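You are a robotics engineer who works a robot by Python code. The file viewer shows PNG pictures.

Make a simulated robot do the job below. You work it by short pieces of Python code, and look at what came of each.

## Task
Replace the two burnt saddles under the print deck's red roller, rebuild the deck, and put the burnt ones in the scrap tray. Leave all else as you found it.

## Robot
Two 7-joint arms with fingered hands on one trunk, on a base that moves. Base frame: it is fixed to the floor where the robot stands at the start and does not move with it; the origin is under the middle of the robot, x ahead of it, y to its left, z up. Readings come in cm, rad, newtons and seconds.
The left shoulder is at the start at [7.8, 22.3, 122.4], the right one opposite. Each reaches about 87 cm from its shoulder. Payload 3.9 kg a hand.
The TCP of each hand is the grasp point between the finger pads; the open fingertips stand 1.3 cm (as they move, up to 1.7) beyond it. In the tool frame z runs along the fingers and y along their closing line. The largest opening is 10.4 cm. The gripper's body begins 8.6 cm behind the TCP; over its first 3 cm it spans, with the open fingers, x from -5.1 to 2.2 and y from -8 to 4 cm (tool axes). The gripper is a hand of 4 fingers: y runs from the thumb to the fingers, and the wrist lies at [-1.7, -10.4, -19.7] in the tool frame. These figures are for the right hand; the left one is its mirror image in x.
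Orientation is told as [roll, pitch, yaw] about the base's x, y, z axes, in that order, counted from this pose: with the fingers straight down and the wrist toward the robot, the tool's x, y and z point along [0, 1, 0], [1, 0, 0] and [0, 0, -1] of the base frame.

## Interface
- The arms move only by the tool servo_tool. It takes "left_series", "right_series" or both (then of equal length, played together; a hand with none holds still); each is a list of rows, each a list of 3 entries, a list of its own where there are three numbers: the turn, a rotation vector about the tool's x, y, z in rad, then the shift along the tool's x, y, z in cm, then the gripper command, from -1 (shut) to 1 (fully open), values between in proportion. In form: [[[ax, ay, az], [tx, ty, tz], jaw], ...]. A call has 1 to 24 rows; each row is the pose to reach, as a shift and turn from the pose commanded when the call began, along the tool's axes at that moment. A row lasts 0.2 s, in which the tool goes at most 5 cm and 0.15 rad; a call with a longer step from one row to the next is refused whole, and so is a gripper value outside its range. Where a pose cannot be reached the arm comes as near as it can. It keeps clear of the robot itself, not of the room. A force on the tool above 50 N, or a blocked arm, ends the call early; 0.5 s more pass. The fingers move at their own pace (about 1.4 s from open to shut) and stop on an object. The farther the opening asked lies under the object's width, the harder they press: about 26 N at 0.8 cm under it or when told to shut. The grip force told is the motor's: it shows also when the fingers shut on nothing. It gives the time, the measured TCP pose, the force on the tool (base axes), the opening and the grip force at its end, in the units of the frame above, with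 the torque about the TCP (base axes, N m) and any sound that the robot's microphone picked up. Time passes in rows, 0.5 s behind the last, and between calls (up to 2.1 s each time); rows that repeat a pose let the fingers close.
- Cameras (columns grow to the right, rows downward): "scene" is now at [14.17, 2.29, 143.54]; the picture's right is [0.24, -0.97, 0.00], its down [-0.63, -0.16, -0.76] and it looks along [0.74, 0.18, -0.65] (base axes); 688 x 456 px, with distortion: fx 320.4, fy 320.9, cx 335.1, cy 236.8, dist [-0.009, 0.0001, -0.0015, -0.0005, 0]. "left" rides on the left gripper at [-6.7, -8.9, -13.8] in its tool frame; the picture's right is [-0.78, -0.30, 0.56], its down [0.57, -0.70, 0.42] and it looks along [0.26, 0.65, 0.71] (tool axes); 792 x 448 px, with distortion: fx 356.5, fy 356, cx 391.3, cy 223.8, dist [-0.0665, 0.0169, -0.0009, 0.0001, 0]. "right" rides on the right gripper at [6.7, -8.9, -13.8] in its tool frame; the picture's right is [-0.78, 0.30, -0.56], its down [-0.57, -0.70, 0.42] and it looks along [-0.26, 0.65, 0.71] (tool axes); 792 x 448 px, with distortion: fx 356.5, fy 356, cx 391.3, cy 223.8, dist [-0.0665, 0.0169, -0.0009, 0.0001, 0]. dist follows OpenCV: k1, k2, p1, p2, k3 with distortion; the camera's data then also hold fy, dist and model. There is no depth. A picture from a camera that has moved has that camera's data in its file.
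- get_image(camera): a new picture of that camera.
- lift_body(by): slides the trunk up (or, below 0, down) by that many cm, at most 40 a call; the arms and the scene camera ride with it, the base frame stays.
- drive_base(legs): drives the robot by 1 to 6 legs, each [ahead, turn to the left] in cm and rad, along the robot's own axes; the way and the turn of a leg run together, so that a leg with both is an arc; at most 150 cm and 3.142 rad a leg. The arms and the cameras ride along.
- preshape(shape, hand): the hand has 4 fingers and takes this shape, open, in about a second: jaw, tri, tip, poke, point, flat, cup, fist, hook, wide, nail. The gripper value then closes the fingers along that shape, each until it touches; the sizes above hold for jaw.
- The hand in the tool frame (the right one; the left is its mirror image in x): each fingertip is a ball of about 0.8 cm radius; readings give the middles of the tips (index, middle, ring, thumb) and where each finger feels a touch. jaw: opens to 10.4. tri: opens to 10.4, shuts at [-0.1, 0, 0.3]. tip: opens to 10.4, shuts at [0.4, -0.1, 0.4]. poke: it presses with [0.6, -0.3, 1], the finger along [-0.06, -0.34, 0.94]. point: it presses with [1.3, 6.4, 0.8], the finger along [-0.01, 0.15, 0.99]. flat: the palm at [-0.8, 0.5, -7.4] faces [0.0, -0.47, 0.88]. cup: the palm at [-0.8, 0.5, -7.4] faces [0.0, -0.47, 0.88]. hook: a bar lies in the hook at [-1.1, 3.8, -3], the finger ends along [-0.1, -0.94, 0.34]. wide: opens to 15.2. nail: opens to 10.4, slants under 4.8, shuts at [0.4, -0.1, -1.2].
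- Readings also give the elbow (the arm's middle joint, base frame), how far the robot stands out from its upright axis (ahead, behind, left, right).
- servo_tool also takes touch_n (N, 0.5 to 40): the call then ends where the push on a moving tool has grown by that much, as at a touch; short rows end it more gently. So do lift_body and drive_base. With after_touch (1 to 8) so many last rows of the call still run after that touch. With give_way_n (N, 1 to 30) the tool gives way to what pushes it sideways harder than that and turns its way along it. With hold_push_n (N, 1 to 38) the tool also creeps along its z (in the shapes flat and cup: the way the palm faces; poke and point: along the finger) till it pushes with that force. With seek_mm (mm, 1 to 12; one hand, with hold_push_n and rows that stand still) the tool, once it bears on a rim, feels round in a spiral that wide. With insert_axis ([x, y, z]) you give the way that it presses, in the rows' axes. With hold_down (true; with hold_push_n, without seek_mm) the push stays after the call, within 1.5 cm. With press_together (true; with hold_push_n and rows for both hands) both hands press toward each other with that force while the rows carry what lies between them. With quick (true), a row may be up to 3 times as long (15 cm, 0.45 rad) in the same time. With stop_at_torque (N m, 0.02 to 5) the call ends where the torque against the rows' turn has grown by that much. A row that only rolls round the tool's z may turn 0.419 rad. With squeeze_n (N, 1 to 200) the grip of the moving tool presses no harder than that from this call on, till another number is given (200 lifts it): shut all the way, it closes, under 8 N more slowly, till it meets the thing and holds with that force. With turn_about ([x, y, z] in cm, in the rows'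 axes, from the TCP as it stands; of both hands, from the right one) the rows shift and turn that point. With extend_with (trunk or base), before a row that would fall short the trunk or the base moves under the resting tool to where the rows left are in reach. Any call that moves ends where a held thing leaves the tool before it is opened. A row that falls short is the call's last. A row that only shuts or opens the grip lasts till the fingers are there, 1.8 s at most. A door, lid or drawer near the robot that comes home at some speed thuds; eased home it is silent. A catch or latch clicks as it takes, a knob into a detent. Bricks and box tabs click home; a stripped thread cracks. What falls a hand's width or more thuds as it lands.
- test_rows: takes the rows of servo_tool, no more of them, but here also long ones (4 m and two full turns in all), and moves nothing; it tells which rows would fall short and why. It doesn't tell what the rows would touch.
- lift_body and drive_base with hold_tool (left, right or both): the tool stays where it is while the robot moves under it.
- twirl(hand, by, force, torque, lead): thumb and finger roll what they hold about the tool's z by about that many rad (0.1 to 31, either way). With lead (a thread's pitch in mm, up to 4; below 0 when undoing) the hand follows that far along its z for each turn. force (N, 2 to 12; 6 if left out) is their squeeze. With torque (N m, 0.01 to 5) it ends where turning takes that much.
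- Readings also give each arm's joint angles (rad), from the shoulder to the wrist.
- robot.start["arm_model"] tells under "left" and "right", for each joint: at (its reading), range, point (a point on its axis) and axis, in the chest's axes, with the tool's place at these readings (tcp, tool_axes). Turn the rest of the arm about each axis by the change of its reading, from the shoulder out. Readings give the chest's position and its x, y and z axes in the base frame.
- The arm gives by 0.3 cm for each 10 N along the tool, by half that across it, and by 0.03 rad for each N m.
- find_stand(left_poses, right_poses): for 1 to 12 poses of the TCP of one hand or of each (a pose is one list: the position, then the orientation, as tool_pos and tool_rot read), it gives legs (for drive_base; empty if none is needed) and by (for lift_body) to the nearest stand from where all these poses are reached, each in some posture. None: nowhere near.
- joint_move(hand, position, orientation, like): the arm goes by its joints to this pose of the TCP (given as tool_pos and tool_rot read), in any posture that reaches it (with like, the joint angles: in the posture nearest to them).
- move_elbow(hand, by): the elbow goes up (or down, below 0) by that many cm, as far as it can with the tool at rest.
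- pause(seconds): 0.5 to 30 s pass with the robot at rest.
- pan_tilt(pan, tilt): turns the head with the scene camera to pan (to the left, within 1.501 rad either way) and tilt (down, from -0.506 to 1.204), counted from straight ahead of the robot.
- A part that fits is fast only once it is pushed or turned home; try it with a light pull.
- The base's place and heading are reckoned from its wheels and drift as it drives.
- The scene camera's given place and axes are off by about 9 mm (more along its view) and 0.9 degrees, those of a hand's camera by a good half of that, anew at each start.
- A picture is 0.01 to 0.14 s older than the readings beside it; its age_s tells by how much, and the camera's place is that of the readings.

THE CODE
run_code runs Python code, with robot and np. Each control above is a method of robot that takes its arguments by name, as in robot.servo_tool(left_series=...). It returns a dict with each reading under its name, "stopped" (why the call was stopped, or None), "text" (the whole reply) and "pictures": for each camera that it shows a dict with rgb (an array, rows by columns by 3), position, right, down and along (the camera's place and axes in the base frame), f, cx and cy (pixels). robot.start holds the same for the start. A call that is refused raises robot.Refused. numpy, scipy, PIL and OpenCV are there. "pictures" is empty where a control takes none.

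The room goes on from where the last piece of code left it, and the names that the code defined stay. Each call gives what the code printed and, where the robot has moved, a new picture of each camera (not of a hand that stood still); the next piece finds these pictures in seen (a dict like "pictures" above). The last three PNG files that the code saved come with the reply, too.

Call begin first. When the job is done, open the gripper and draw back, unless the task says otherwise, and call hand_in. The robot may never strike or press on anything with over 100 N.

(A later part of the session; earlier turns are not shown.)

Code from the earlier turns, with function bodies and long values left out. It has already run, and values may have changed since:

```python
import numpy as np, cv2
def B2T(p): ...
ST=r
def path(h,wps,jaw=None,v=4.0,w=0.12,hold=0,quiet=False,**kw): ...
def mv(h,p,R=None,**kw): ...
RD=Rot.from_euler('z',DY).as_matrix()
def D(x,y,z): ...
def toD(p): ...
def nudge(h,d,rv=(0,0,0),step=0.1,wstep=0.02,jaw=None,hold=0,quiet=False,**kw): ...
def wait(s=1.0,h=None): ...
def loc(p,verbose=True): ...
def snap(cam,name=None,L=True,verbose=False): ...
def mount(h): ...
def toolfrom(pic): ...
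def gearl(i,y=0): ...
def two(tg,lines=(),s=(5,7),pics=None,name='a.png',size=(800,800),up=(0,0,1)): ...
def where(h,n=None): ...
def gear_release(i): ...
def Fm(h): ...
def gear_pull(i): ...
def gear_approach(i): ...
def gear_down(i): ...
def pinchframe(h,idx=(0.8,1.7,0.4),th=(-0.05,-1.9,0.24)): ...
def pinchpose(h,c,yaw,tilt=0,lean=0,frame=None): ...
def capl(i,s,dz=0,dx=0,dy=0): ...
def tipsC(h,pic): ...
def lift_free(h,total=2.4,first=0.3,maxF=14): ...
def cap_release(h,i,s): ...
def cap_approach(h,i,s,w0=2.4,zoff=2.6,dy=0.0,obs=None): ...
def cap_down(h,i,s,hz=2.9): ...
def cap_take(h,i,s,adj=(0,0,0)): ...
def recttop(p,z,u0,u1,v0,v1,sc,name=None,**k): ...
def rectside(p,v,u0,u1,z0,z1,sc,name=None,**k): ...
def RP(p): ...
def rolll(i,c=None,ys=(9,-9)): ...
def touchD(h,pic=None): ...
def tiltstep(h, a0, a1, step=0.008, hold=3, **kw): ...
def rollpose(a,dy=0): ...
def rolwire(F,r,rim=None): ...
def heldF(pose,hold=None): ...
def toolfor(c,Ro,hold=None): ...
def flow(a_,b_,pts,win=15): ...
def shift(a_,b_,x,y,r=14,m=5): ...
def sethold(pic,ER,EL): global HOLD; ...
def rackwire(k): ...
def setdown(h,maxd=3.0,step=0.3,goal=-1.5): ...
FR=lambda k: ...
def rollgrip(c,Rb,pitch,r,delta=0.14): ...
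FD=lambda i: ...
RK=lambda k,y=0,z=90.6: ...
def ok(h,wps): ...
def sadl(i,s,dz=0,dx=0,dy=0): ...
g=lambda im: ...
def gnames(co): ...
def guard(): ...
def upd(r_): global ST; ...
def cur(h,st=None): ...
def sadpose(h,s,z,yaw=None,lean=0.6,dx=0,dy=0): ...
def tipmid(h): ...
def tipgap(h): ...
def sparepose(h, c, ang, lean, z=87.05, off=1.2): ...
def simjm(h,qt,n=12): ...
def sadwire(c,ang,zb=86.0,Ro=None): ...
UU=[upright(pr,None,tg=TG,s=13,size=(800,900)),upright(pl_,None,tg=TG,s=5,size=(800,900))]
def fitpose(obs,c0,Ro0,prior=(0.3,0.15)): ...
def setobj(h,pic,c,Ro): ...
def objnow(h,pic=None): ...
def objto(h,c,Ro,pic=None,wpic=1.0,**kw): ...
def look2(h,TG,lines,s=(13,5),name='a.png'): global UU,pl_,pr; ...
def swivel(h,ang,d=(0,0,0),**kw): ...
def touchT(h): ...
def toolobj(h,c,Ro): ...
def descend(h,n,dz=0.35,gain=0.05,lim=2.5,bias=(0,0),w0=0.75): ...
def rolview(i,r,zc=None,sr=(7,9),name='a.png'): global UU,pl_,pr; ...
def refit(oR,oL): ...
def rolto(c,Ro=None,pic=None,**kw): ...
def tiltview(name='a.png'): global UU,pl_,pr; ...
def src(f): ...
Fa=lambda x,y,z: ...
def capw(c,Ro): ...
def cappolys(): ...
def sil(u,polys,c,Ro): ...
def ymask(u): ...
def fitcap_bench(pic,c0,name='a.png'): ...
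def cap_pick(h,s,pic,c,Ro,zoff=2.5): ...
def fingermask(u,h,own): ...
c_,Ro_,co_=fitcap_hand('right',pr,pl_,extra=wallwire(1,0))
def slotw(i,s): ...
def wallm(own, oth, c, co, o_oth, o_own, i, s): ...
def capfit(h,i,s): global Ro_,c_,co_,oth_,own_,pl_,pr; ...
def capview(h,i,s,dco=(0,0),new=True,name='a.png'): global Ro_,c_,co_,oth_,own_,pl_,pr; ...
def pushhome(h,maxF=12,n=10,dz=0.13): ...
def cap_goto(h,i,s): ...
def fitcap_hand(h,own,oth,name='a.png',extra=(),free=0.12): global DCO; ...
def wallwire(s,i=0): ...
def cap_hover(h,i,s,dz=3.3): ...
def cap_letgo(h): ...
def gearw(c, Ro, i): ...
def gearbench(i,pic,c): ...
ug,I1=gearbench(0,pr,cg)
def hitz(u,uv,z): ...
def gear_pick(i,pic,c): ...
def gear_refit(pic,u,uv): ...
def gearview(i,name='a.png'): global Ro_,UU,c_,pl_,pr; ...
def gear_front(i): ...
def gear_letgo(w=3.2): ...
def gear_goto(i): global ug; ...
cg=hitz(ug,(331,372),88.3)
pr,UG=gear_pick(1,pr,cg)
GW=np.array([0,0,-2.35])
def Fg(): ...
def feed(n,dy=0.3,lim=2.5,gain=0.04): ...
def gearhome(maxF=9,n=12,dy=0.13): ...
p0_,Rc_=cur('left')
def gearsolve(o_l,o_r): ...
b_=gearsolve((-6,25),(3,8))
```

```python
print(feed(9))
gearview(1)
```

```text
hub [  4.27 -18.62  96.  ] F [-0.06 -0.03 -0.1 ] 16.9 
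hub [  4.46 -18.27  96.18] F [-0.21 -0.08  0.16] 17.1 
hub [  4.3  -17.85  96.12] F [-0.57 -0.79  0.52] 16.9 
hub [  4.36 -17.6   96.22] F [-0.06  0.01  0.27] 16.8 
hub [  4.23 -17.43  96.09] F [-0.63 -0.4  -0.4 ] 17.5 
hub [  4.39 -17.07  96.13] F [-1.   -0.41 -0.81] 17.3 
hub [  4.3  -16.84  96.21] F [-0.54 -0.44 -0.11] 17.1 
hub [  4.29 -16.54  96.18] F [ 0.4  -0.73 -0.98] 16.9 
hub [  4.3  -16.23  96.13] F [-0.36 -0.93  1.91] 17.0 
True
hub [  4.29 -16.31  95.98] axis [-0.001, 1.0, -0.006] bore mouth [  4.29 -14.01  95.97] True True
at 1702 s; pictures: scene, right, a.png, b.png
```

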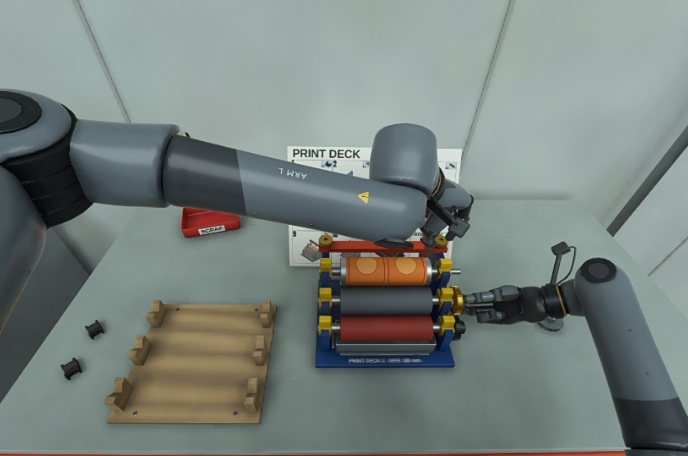

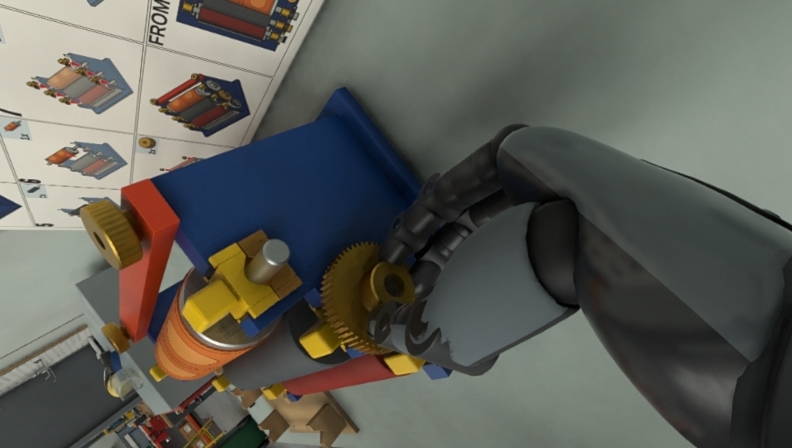

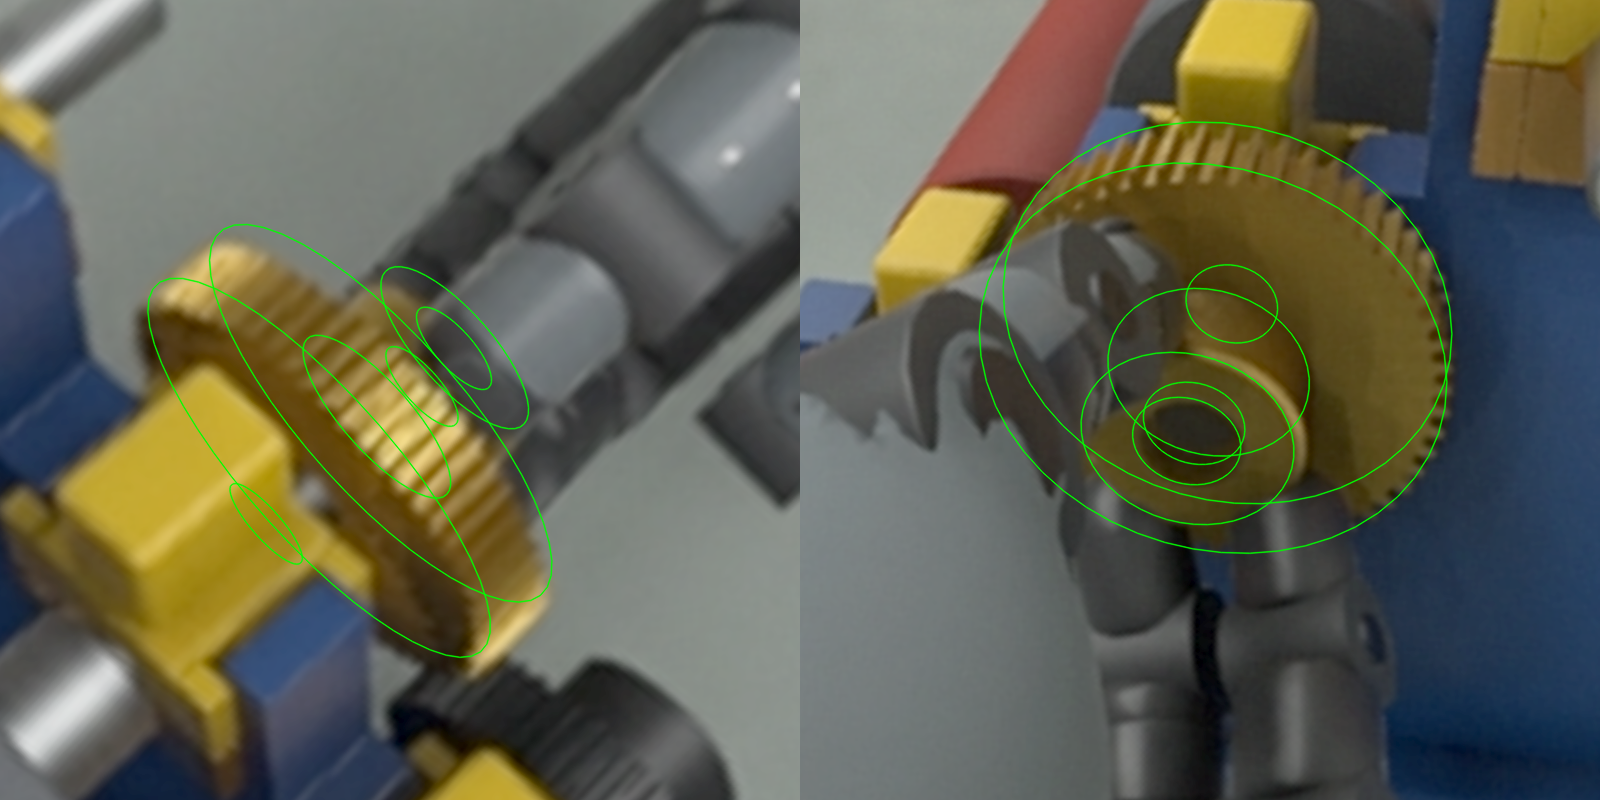

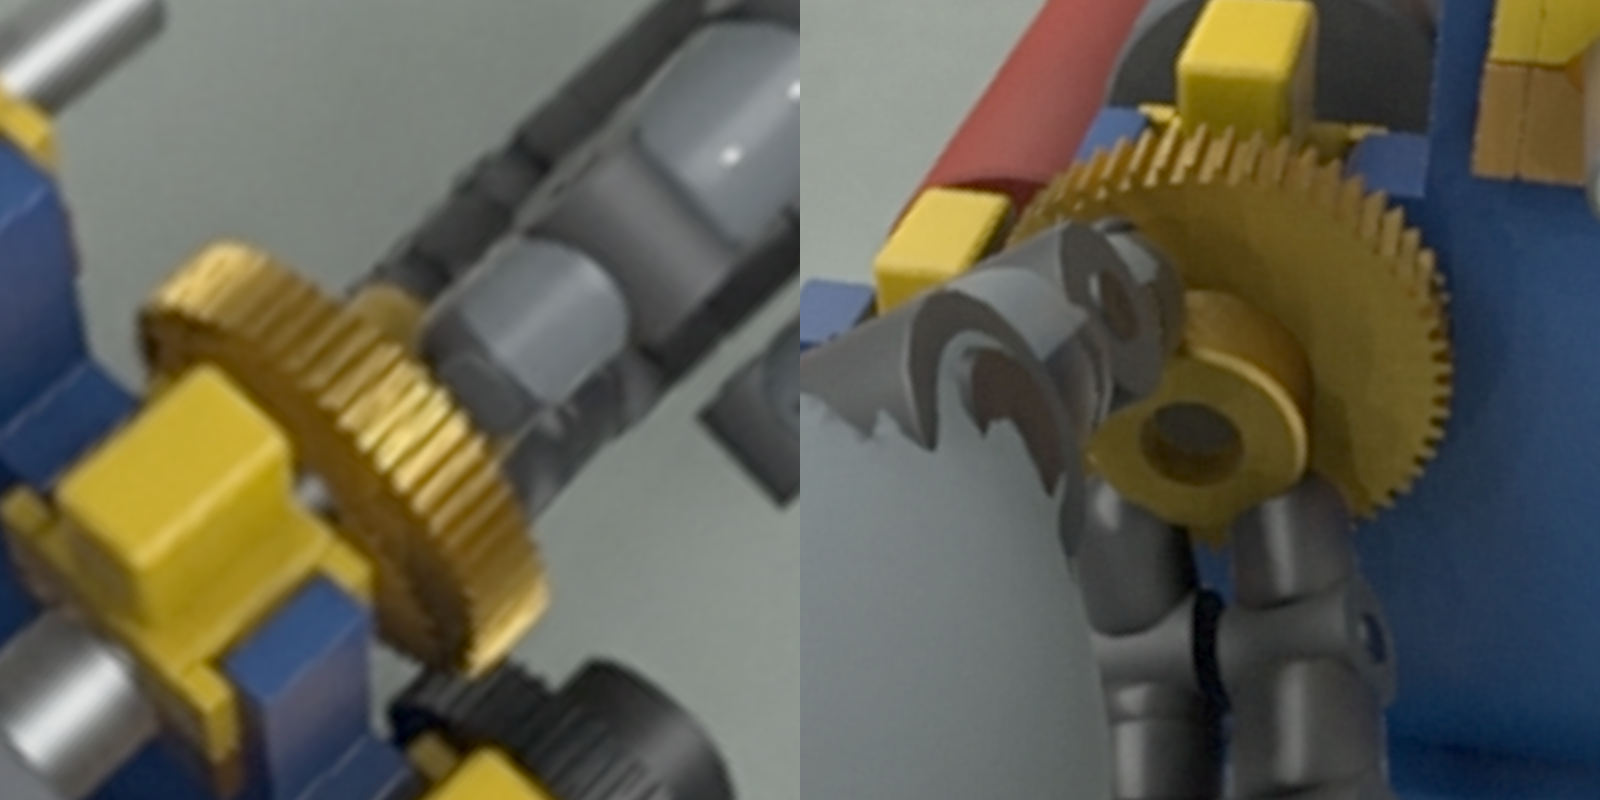

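```python
heard=gearhome(); print(heard)
gearview(1)
```

```text
hub [  4.38 -16.09  96.11] F [-0.8 -0.5 -0.1] 17.1
hub [  4.3  -16.02  96.13] F [-0.9 -0.8 -1.2] 16.4
hub [  4.27 -15.88  96.04] F [-0.6 -0.5 -0.1] 17.1
   >> heard: snap
hub [  4.22 -15.85  96.08] F [-2.2 -2.4 -0.4] 17.7
hub [  4.22 -15.83  96.08] F [-1.3 -3.3 -0.2] 17.1
hub [  4.22 -15.82  96.07] F [ 1.1 -5.5  0.3] 16.5
True
hub [  4.25 -15.84  95.98] axis [0.003, 1.0, -0.006] bore mouth [  4.25 -13.54  95.97] True True
at 1710 s; pictures: scene, right, a.png, b.png
```

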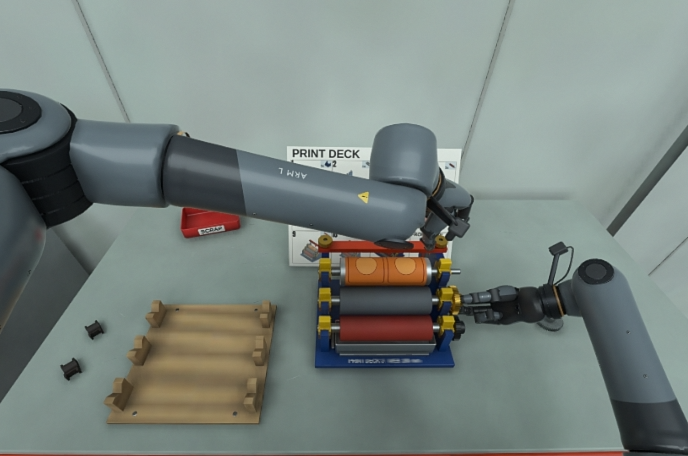

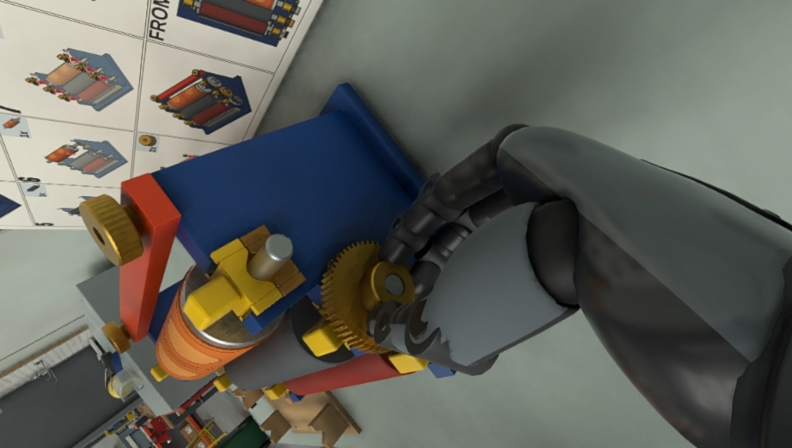

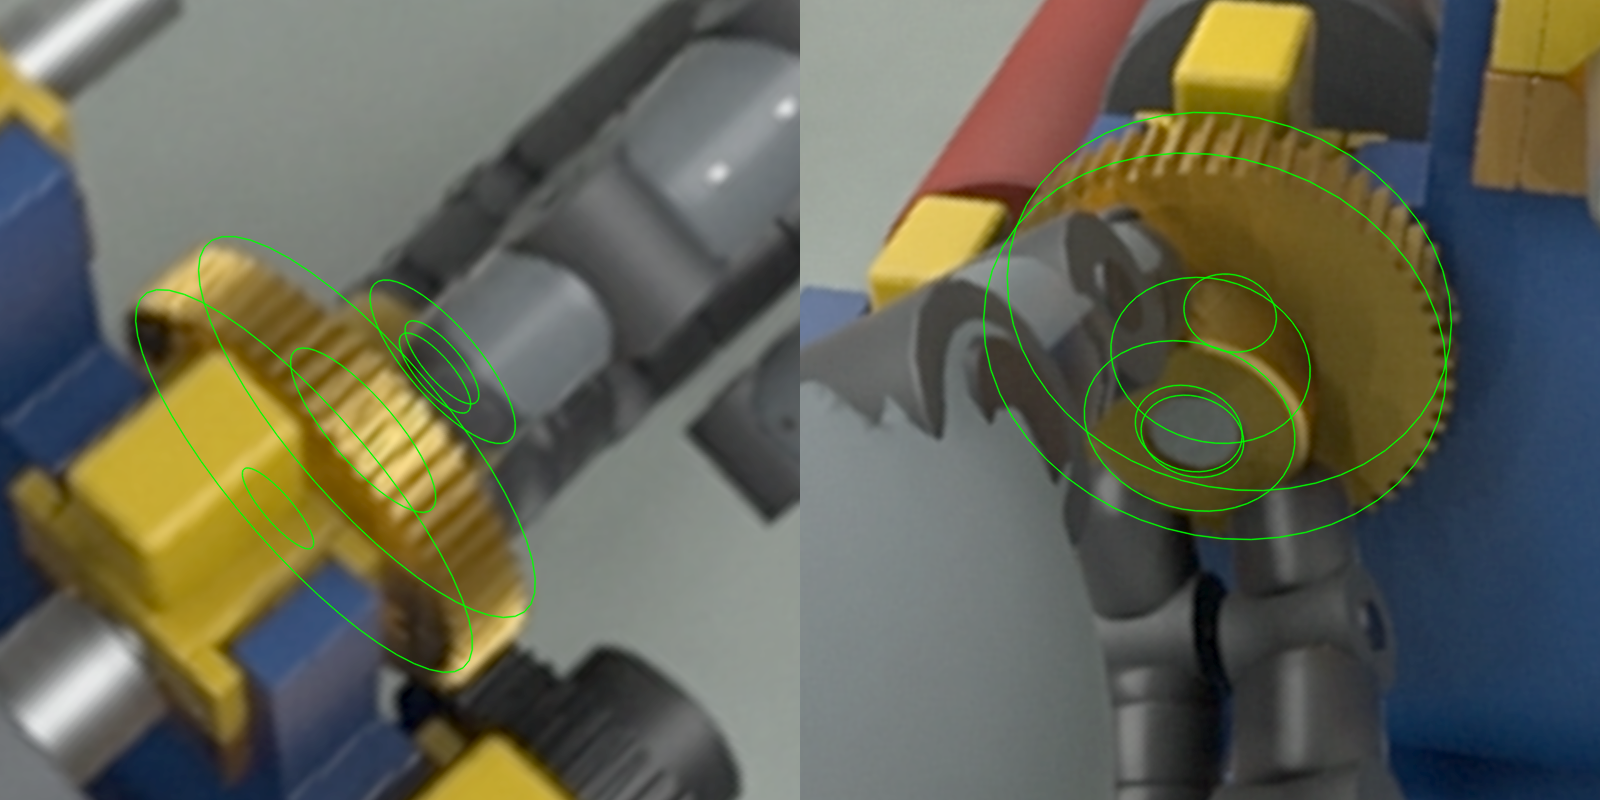

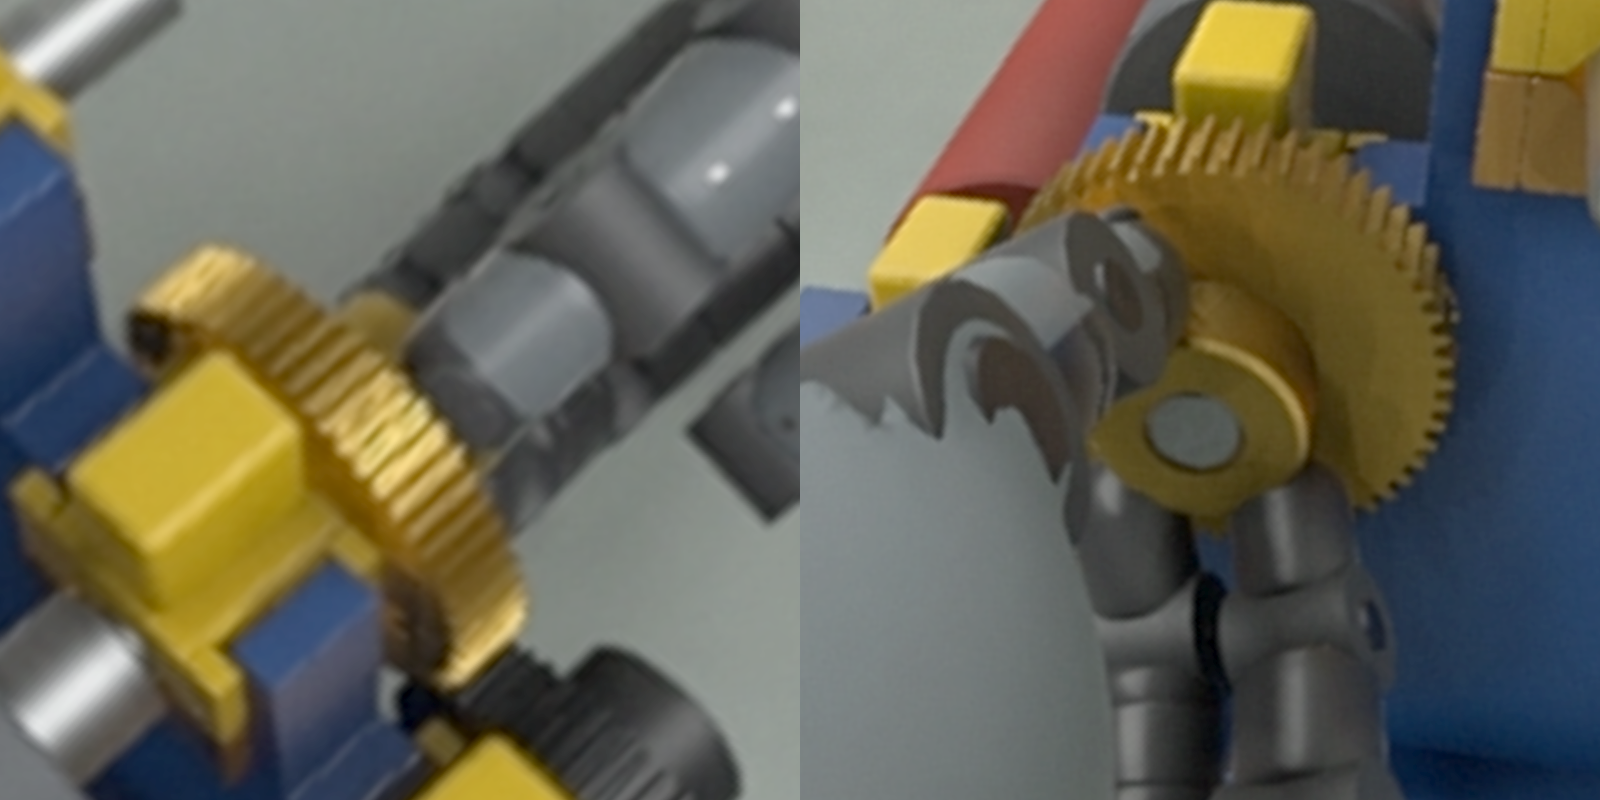

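```python
gear_letgo(3.4)
pr=snap('right','g1_back'); pl_=snap('left'); two(D(2.5,-14.5,94.5),s=(4.5,4),name='c.png')
pr=gear_goto(2)
```

```text
pull [ 1.5 -2.  -2.3] [  4.21 -15.85  96.06]
pull [ 1.6 -1.7 -2.1] [  4.2  -15.84  96.06]
pull [-0.3 -0.2 -2.7] [  4.23 -15.87  96.07]
pull [ 1.   0.3 -3. ] [  4.2  -15.87  96.08]
pull [-0.5  2.3 -1.7] [  4.23 -15.9   96.06]
[right t=1717.4] T=[ 74.25 -26.39  95.89] D=[  3.98 -15.86  95.89] rpy=[1.555, 1.201, -0.006] F=[ 1.1  0.8 -0.4] Fm=[1.44 0.82 0.02] M=[-0.    0.03 -0.01] w=1.48 gf=16.8 stop=None
[right t=1721.7] T=[ 74.23 -29.78  95.87] D=[  3.94 -19.26  95.87] rpy=[1.555, 1.199, -0.004] F=[-0.6 -0.4  0.3] M=[-0.04  0.02 -0.01] w=3.2 gf=0.1 stop=None
[right t=1727.9] T=[ 75.91 -49.23  93.4 ] D=[  5.45 -38.71  93.4 ] rpy=[-0.008, 0.005, -1.203] F=[0.3 0.6 0. ] Fm=[-0.04 -0.38 -0.05] M=[ 0.01 -0.   -0.01] w=3.35 gf=0.1 stop=None
[0.201, 1.052, -0.421, 1.73, 0.4, -1.518, 1.656] [ 36.11 -46.88 114.54]
at 1728 s; pictures: scene, right, c.png, a.png, b.png
```

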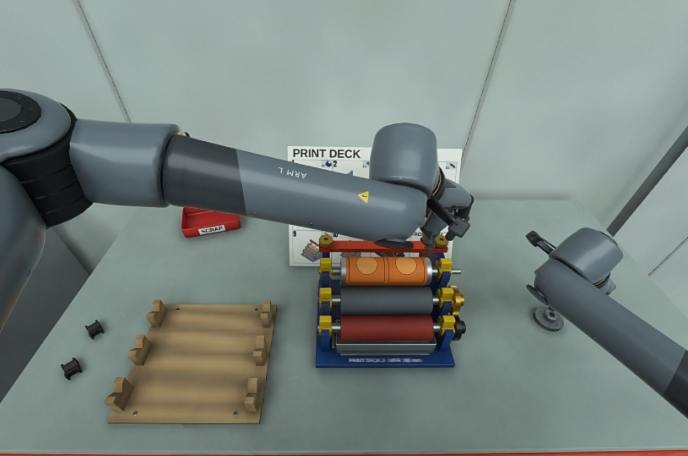

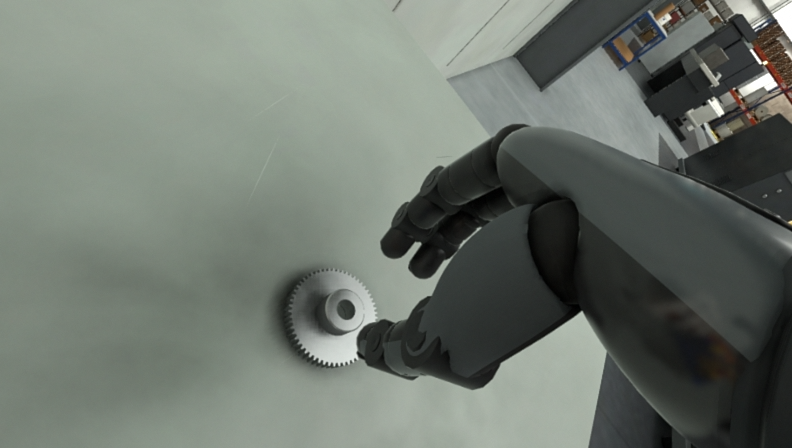

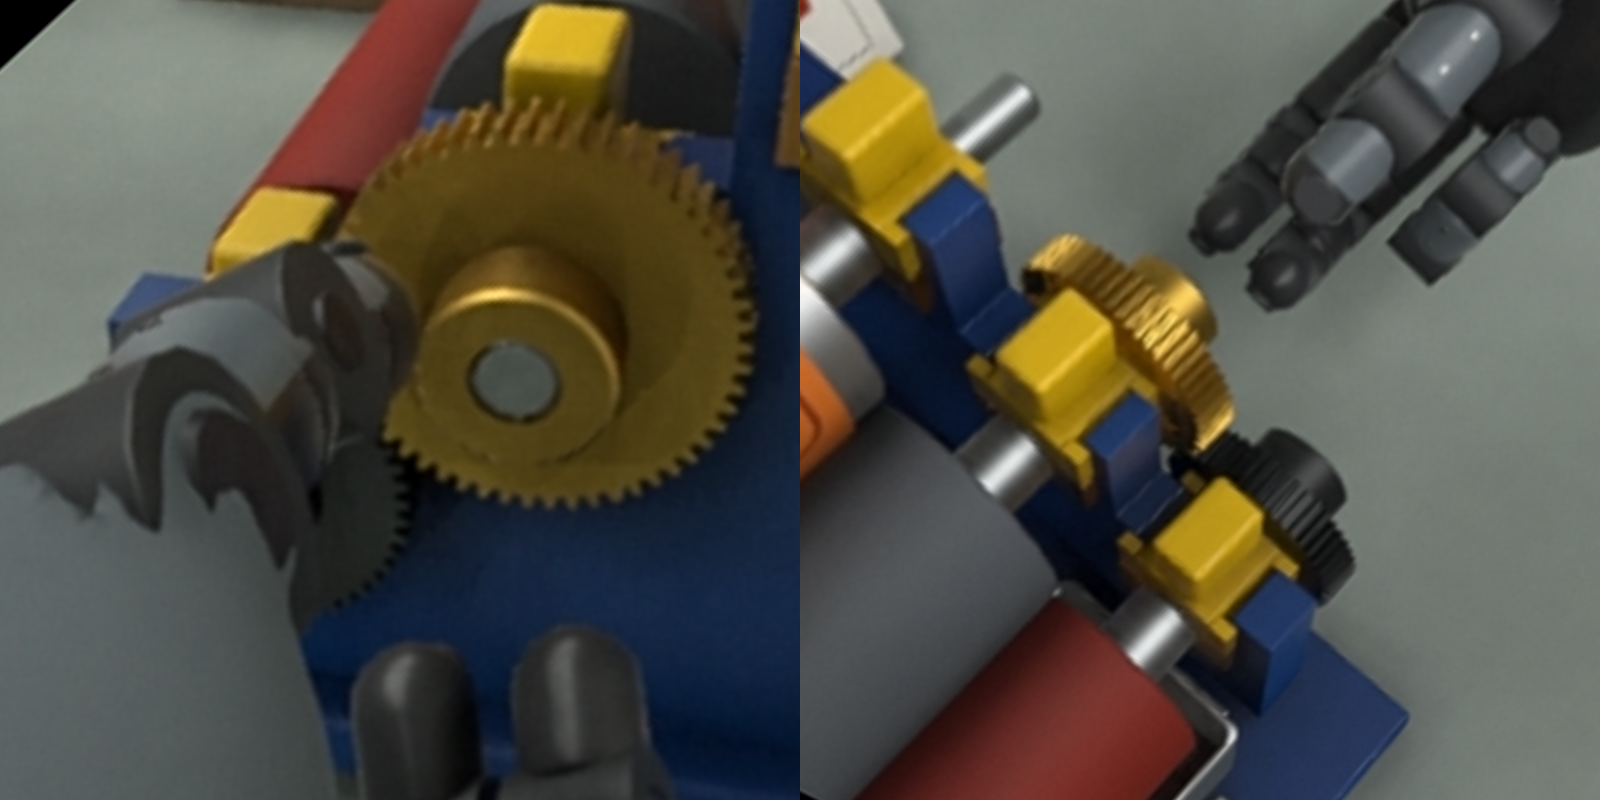

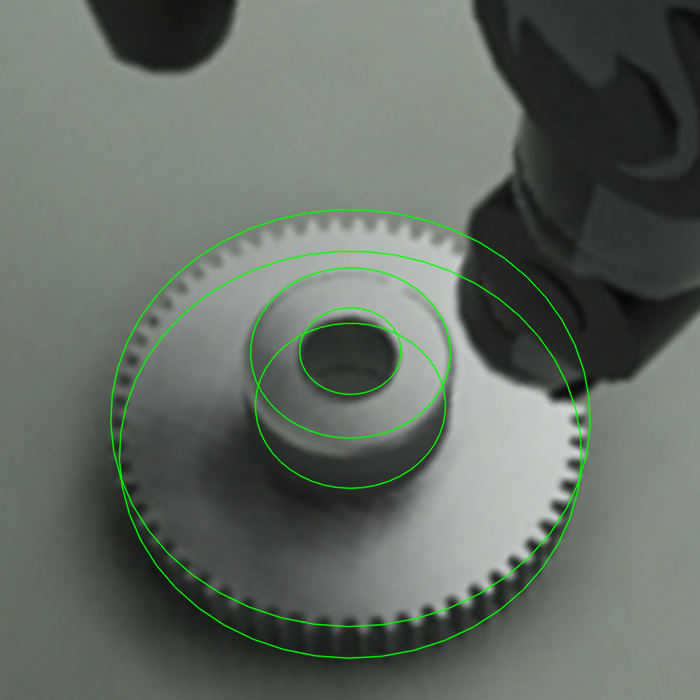

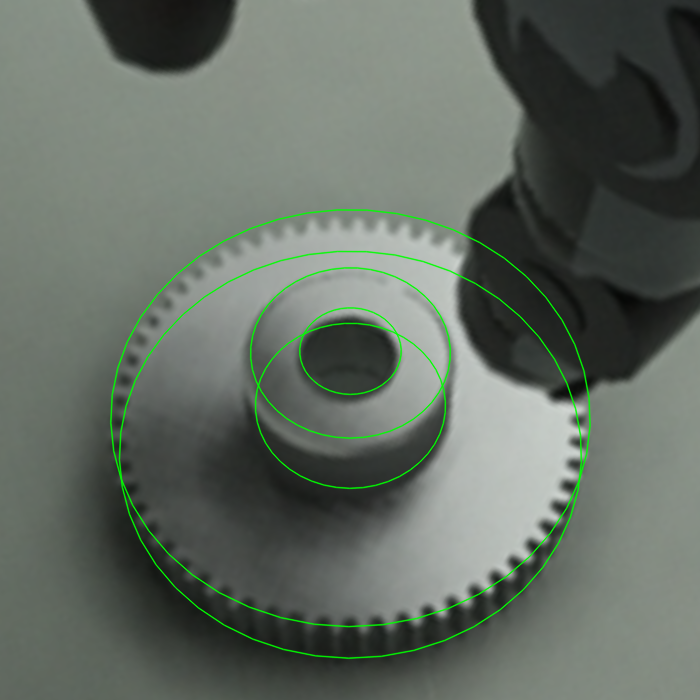

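```python
cg=hitz(ug,(349,359),88.3); print(cg)
pr,UG=gear_pick(2,pr,cg); wait(0.8,'right')
```

```text
[ 76.06 -49.06  88.3 ]
e [ 0.12 -0.02 -5.24] [-0.   -0.01  0.01]
   >> stopped in row 15 (right hand): the force on the tool changed by as much as was asked; the commanded pose now lies on the row's line, as far along as the tool got
[right t=1733.9] T=[ 76.07 -49.24  88.24] D=[  5.62 -38.73  88.24] rpy=[0.002, 0.002, -1.197] F=[-0.5  0.2  0.8] M=[0.03 0.   0.  ] w=3.4 gf=0.1 stop=stopped in row 15 (right hand): the force on the tool changed by as much as was asked; the commanded pose now lies on the row's line, as far along as the tool got
err [0.02 0.04 0.01] [[1.38, 2.62, 1.29], None, None, None]
[right t=1736.5] T=[ 76.09 -49.23  88.26] D=[  5.63 -38.72  88.26] rpy=[0.003, 0.001, -1.196] F=[-0.2  1.   1.2] Fm=[-0.48  0.93  0.77] M=[-0.02 -0.08 -0.04] w=1.51 gf=16.9 stop=None
   tips [[0.83, 1.64, 0.44], [-1.08, 1.44, 0.44], [-2.99, -0.56, -6.4], [0.02, -1.73, 0.29]]
[[0.7, 1.32, 0.6], [-0.76, 1.01, 0.4], None, [0.06, -1.29, 0.26]]
[right t=1739.2] T=[ 76.31 -49.34  91.33] D=[  5.85 -38.83  91.33] rpy=[0.002, 0.004, -1.197] F=[-0.3 -0.  -2.2] Fm=[ 0.11  0.35 -2.3 ] M=[-0.01 -0.01 -0.02] w=1.5 gf=17.6 stop=None
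[[0.83, 1.64, 0.44], [-1.08, 1.44, 0.44], [-2.99, -0.56, -6.4], [0.02, -1.73, 0.29]]
[right t=1740.0] T=[ 76.3  -49.33  91.31] D=[  5.84 -38.82  91.31] rpy=[0.002, 0.004, -1.197] F=[-0.6  0.7 -3.2] Fm=[-0.17  0.02 -2.15] M=[-0.02  0.03  0.02] w=1.5 gf=16.8 stop=None
at 1740 s; pictures: scene, right, a.png
```

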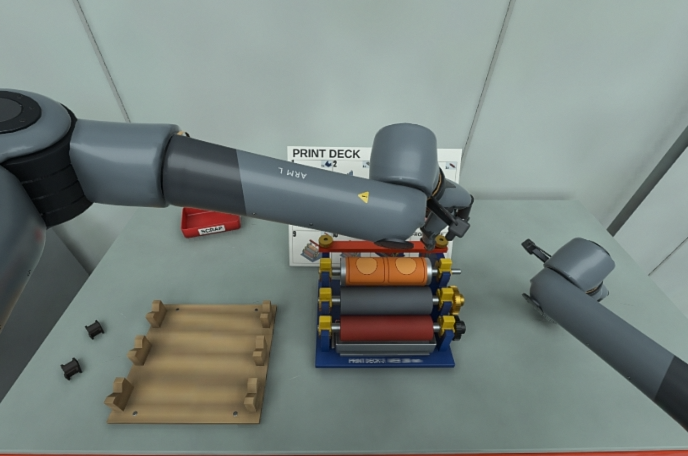

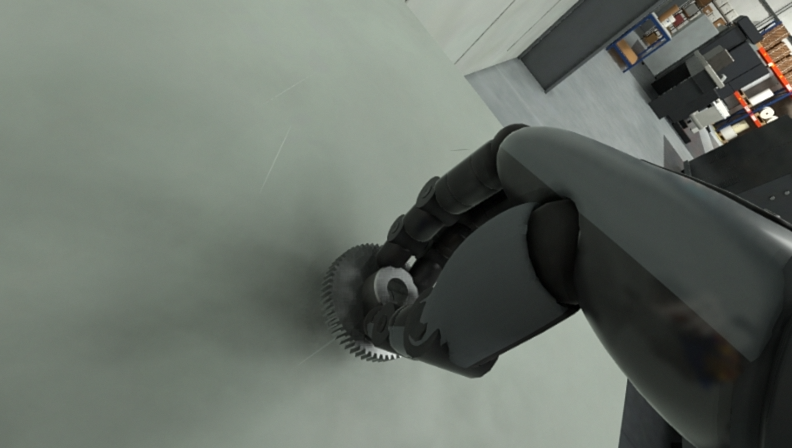

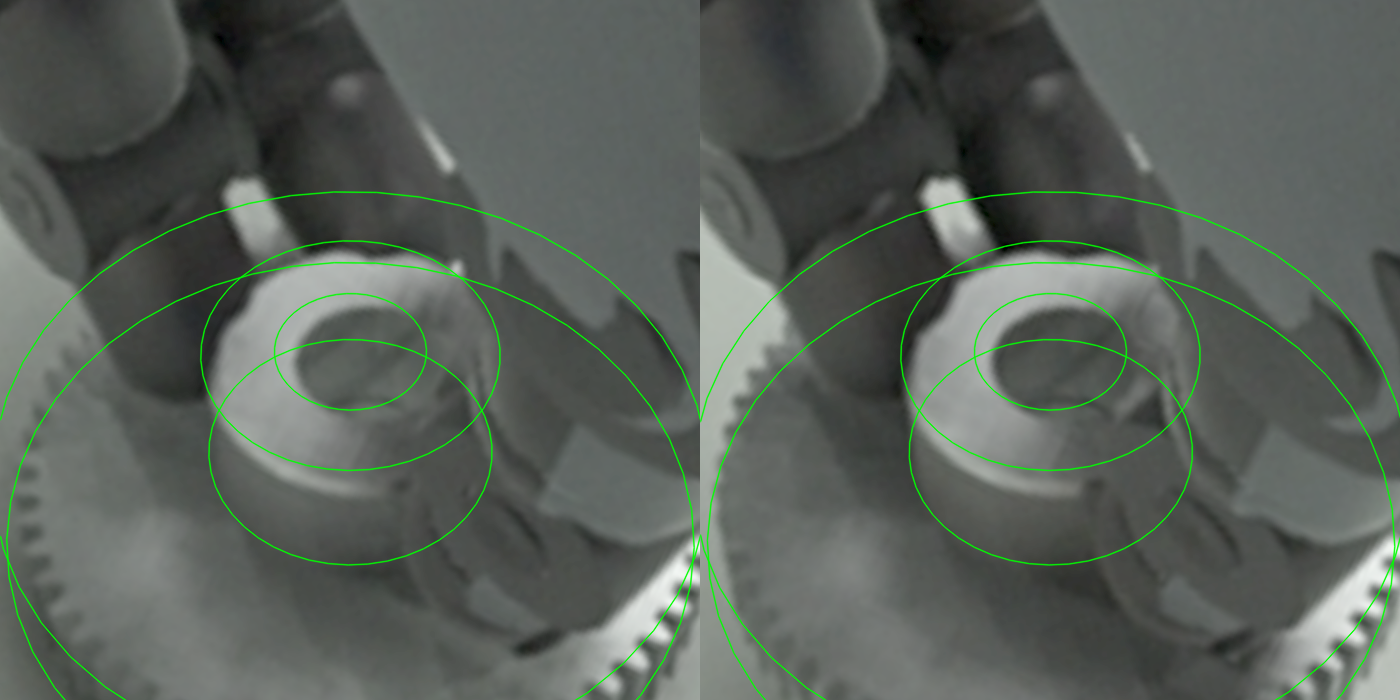

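```python
gear_refit(pr,UG[1],(365,363)); GW=np.array([0,0,-2.2])
p0_,Rc_=cur('left'); W=[(p0_+RD@np.array([2.5,0,2]),None)]; assert ok('left',W); path('left',W,v=1.5,hold=1)
gear_front(2)
```

```text
hub in tool [ 0.03 -0.11  0.02]
[left t=1741.1] T=[ 78.14 -17.78 114.35] D=[  7.95  -7.28 114.35] rpy=[0.047, -0.101, -0.896] F=[0.5 0.1 0.3] M=[ 0.02  0.01 -0.01] w=2.78 gf=0.1 stop=None
[right t=1747.6] T=[ 79.28 -32.13 101.22] D=[  8.96 -21.65 101.22] rpy=[1.575, 1.195, 0.011] F=[-0.3  0.3 -2.3] M=[-0.06  0.01  0.05] w=1.51 gf=17.1 stop=None
[0.328, 0.642, 0.229, 1.372, 1.531, -1.688, 1.368] [ 41.12 -39.53 108.14] [[0.73, 1.77, 0.42], [-1.15, 1.44, 0.43], [-2.99, -0.56, -6.4], [0.02, -1.73, 0.29]]
[right t=1749.8] T=[ 79.21 -30.33  99.2 ] D=[  8.91 -19.85  99.2 ] rpy=[1.575, 1.195, 0.011] F=[-1.3  0.2 -2.1] Fm=[-0.06  0.02 -2.76] M=[-0.04  0.   -0.01] w=1.51 gf=17.0 stop=None
hub [  8.91 -20.01  99.3 ] axis [-0.001, 1.0, -0.002] bore mouth [  8.91 -17.71  99.3 ] True True
at 1750 s; pictures: scene, right, left, a.png, b.png
```

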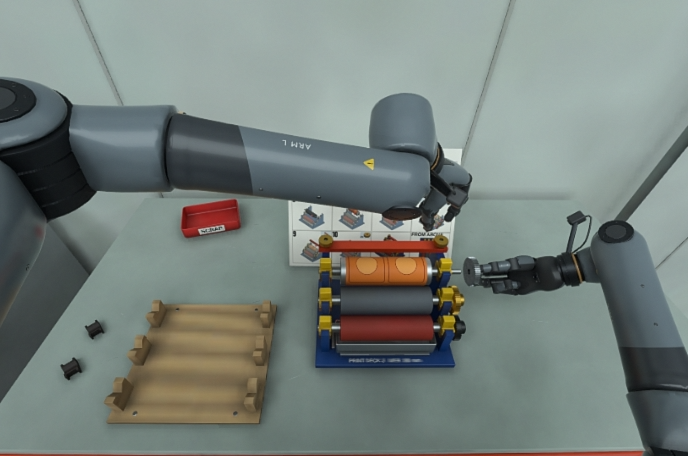

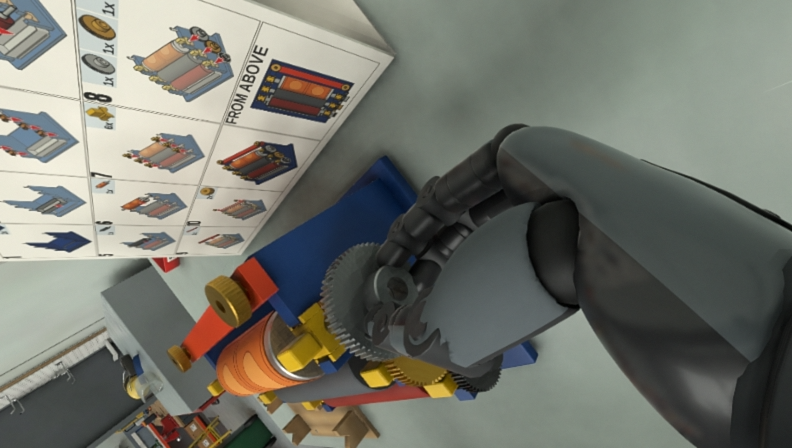

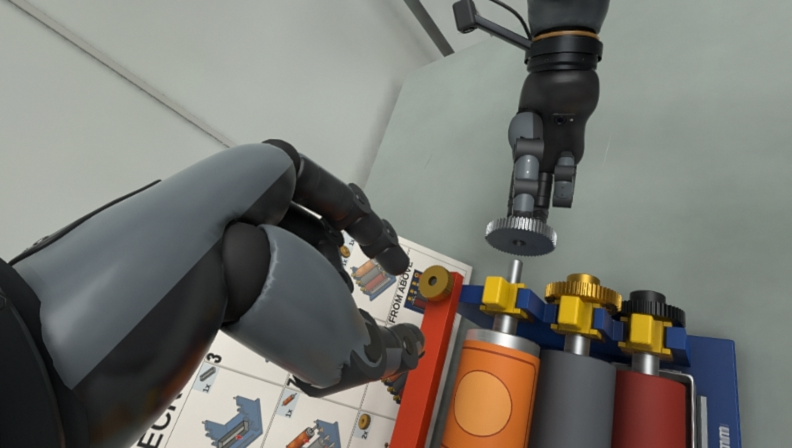

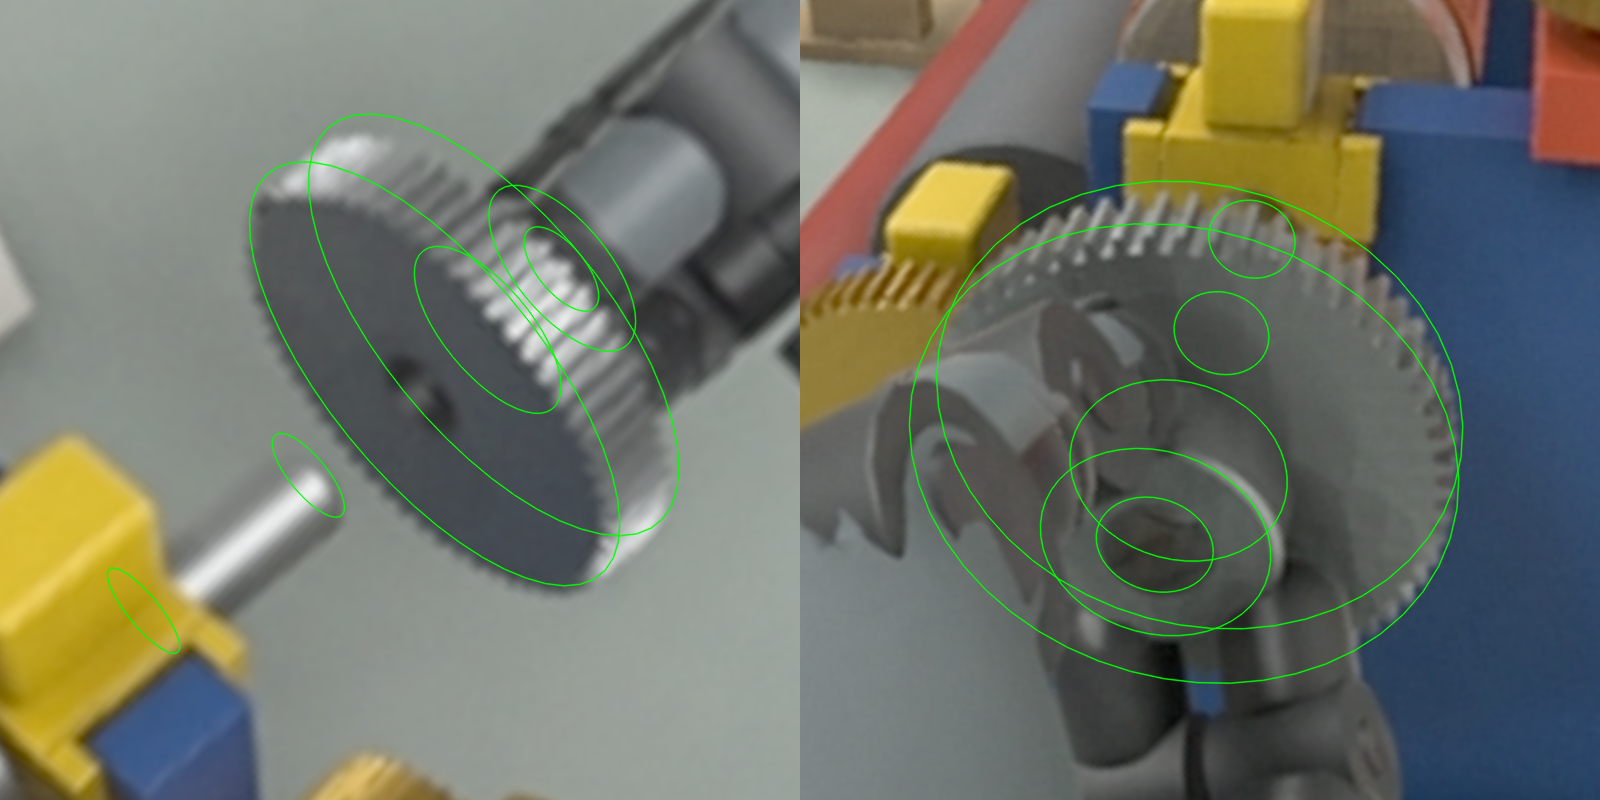

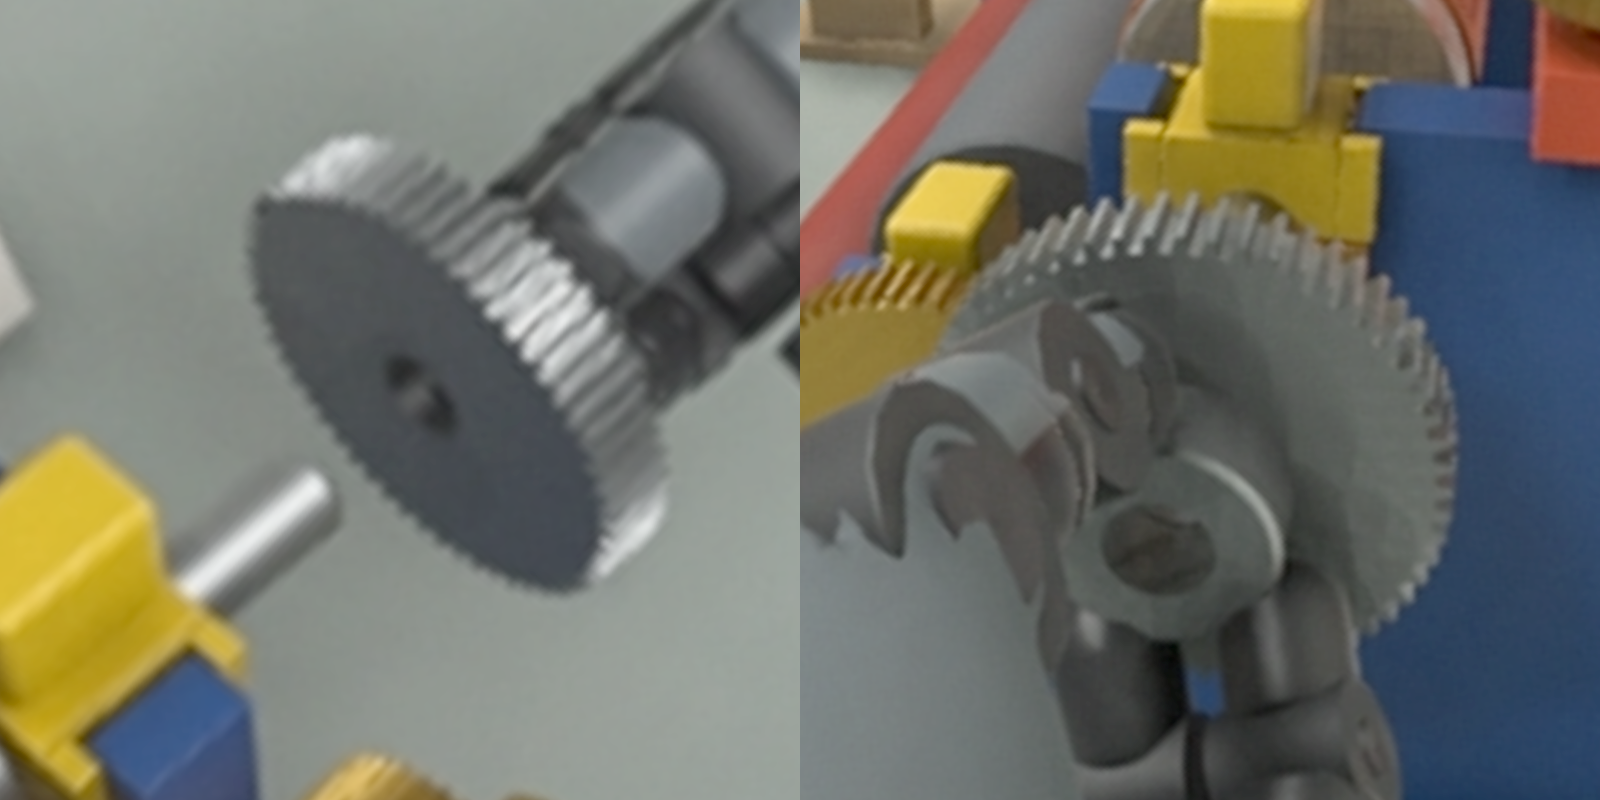

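```python
b_=gearsolve((-10,13),(2,6))
nudge('right',(8.91-b_[0],1.1,99.35-b_[2]),step=0.12,hold=3,touch_n=3)
print(feed(8))
gearview(2)
```

```text
d [ 0.01  0.13 -0.16] res [ 0.01  0.    0.01 -0.01] bore [  8.93 -17.58  99.14]
[right t=1752.6] T=[ 79.05 -29.2   99.61] D=[  8.76 -18.72  99.61] rpy=[1.575, 1.195, 0.011] F=[ 0.6  0.2 -2.7] Fm=[ 0.12 -0.05 -2.14] M=[-0.02 -0.02 -0.01] w=1.43 gf=16.4 stop=None
hub [  8.79 -18.55  99.63] F [-0.31  0.14 -0.17] 17.5 
hub [  8.83 -18.12  99.65] F [-0.06  0.05 -0.15] 17.6 
hub [  8.79 -17.86  99.6 ] F [0.51 0.02 0.09] 17.0 
hub [  8.92 -17.63  99.48] F [-0.16 -0.37  0.43] 17.1 
hub [  8.86 -17.45  99.66] F [ 0.02 -0.19 -0.29] 16.9 
hub [  8.87 -17.01  99.59] F [ 0.26  0.26 -0.44] 17.0 
hub [  8.87 -16.86  99.7 ] F [ 0.07 -0.04 -0.65] 17.4 
hub [  8.84 -16.36  99.64] F [-0.03  0.01 -0.25] 16.9 
True
hub [  8.87 -16.55  99.54] axis [-0.001, 1.0, -0.002] bore mouth [  8.87 -14.25  99.53] True True
at 1767 s; pictures: scene, right, a.png, b.png
```

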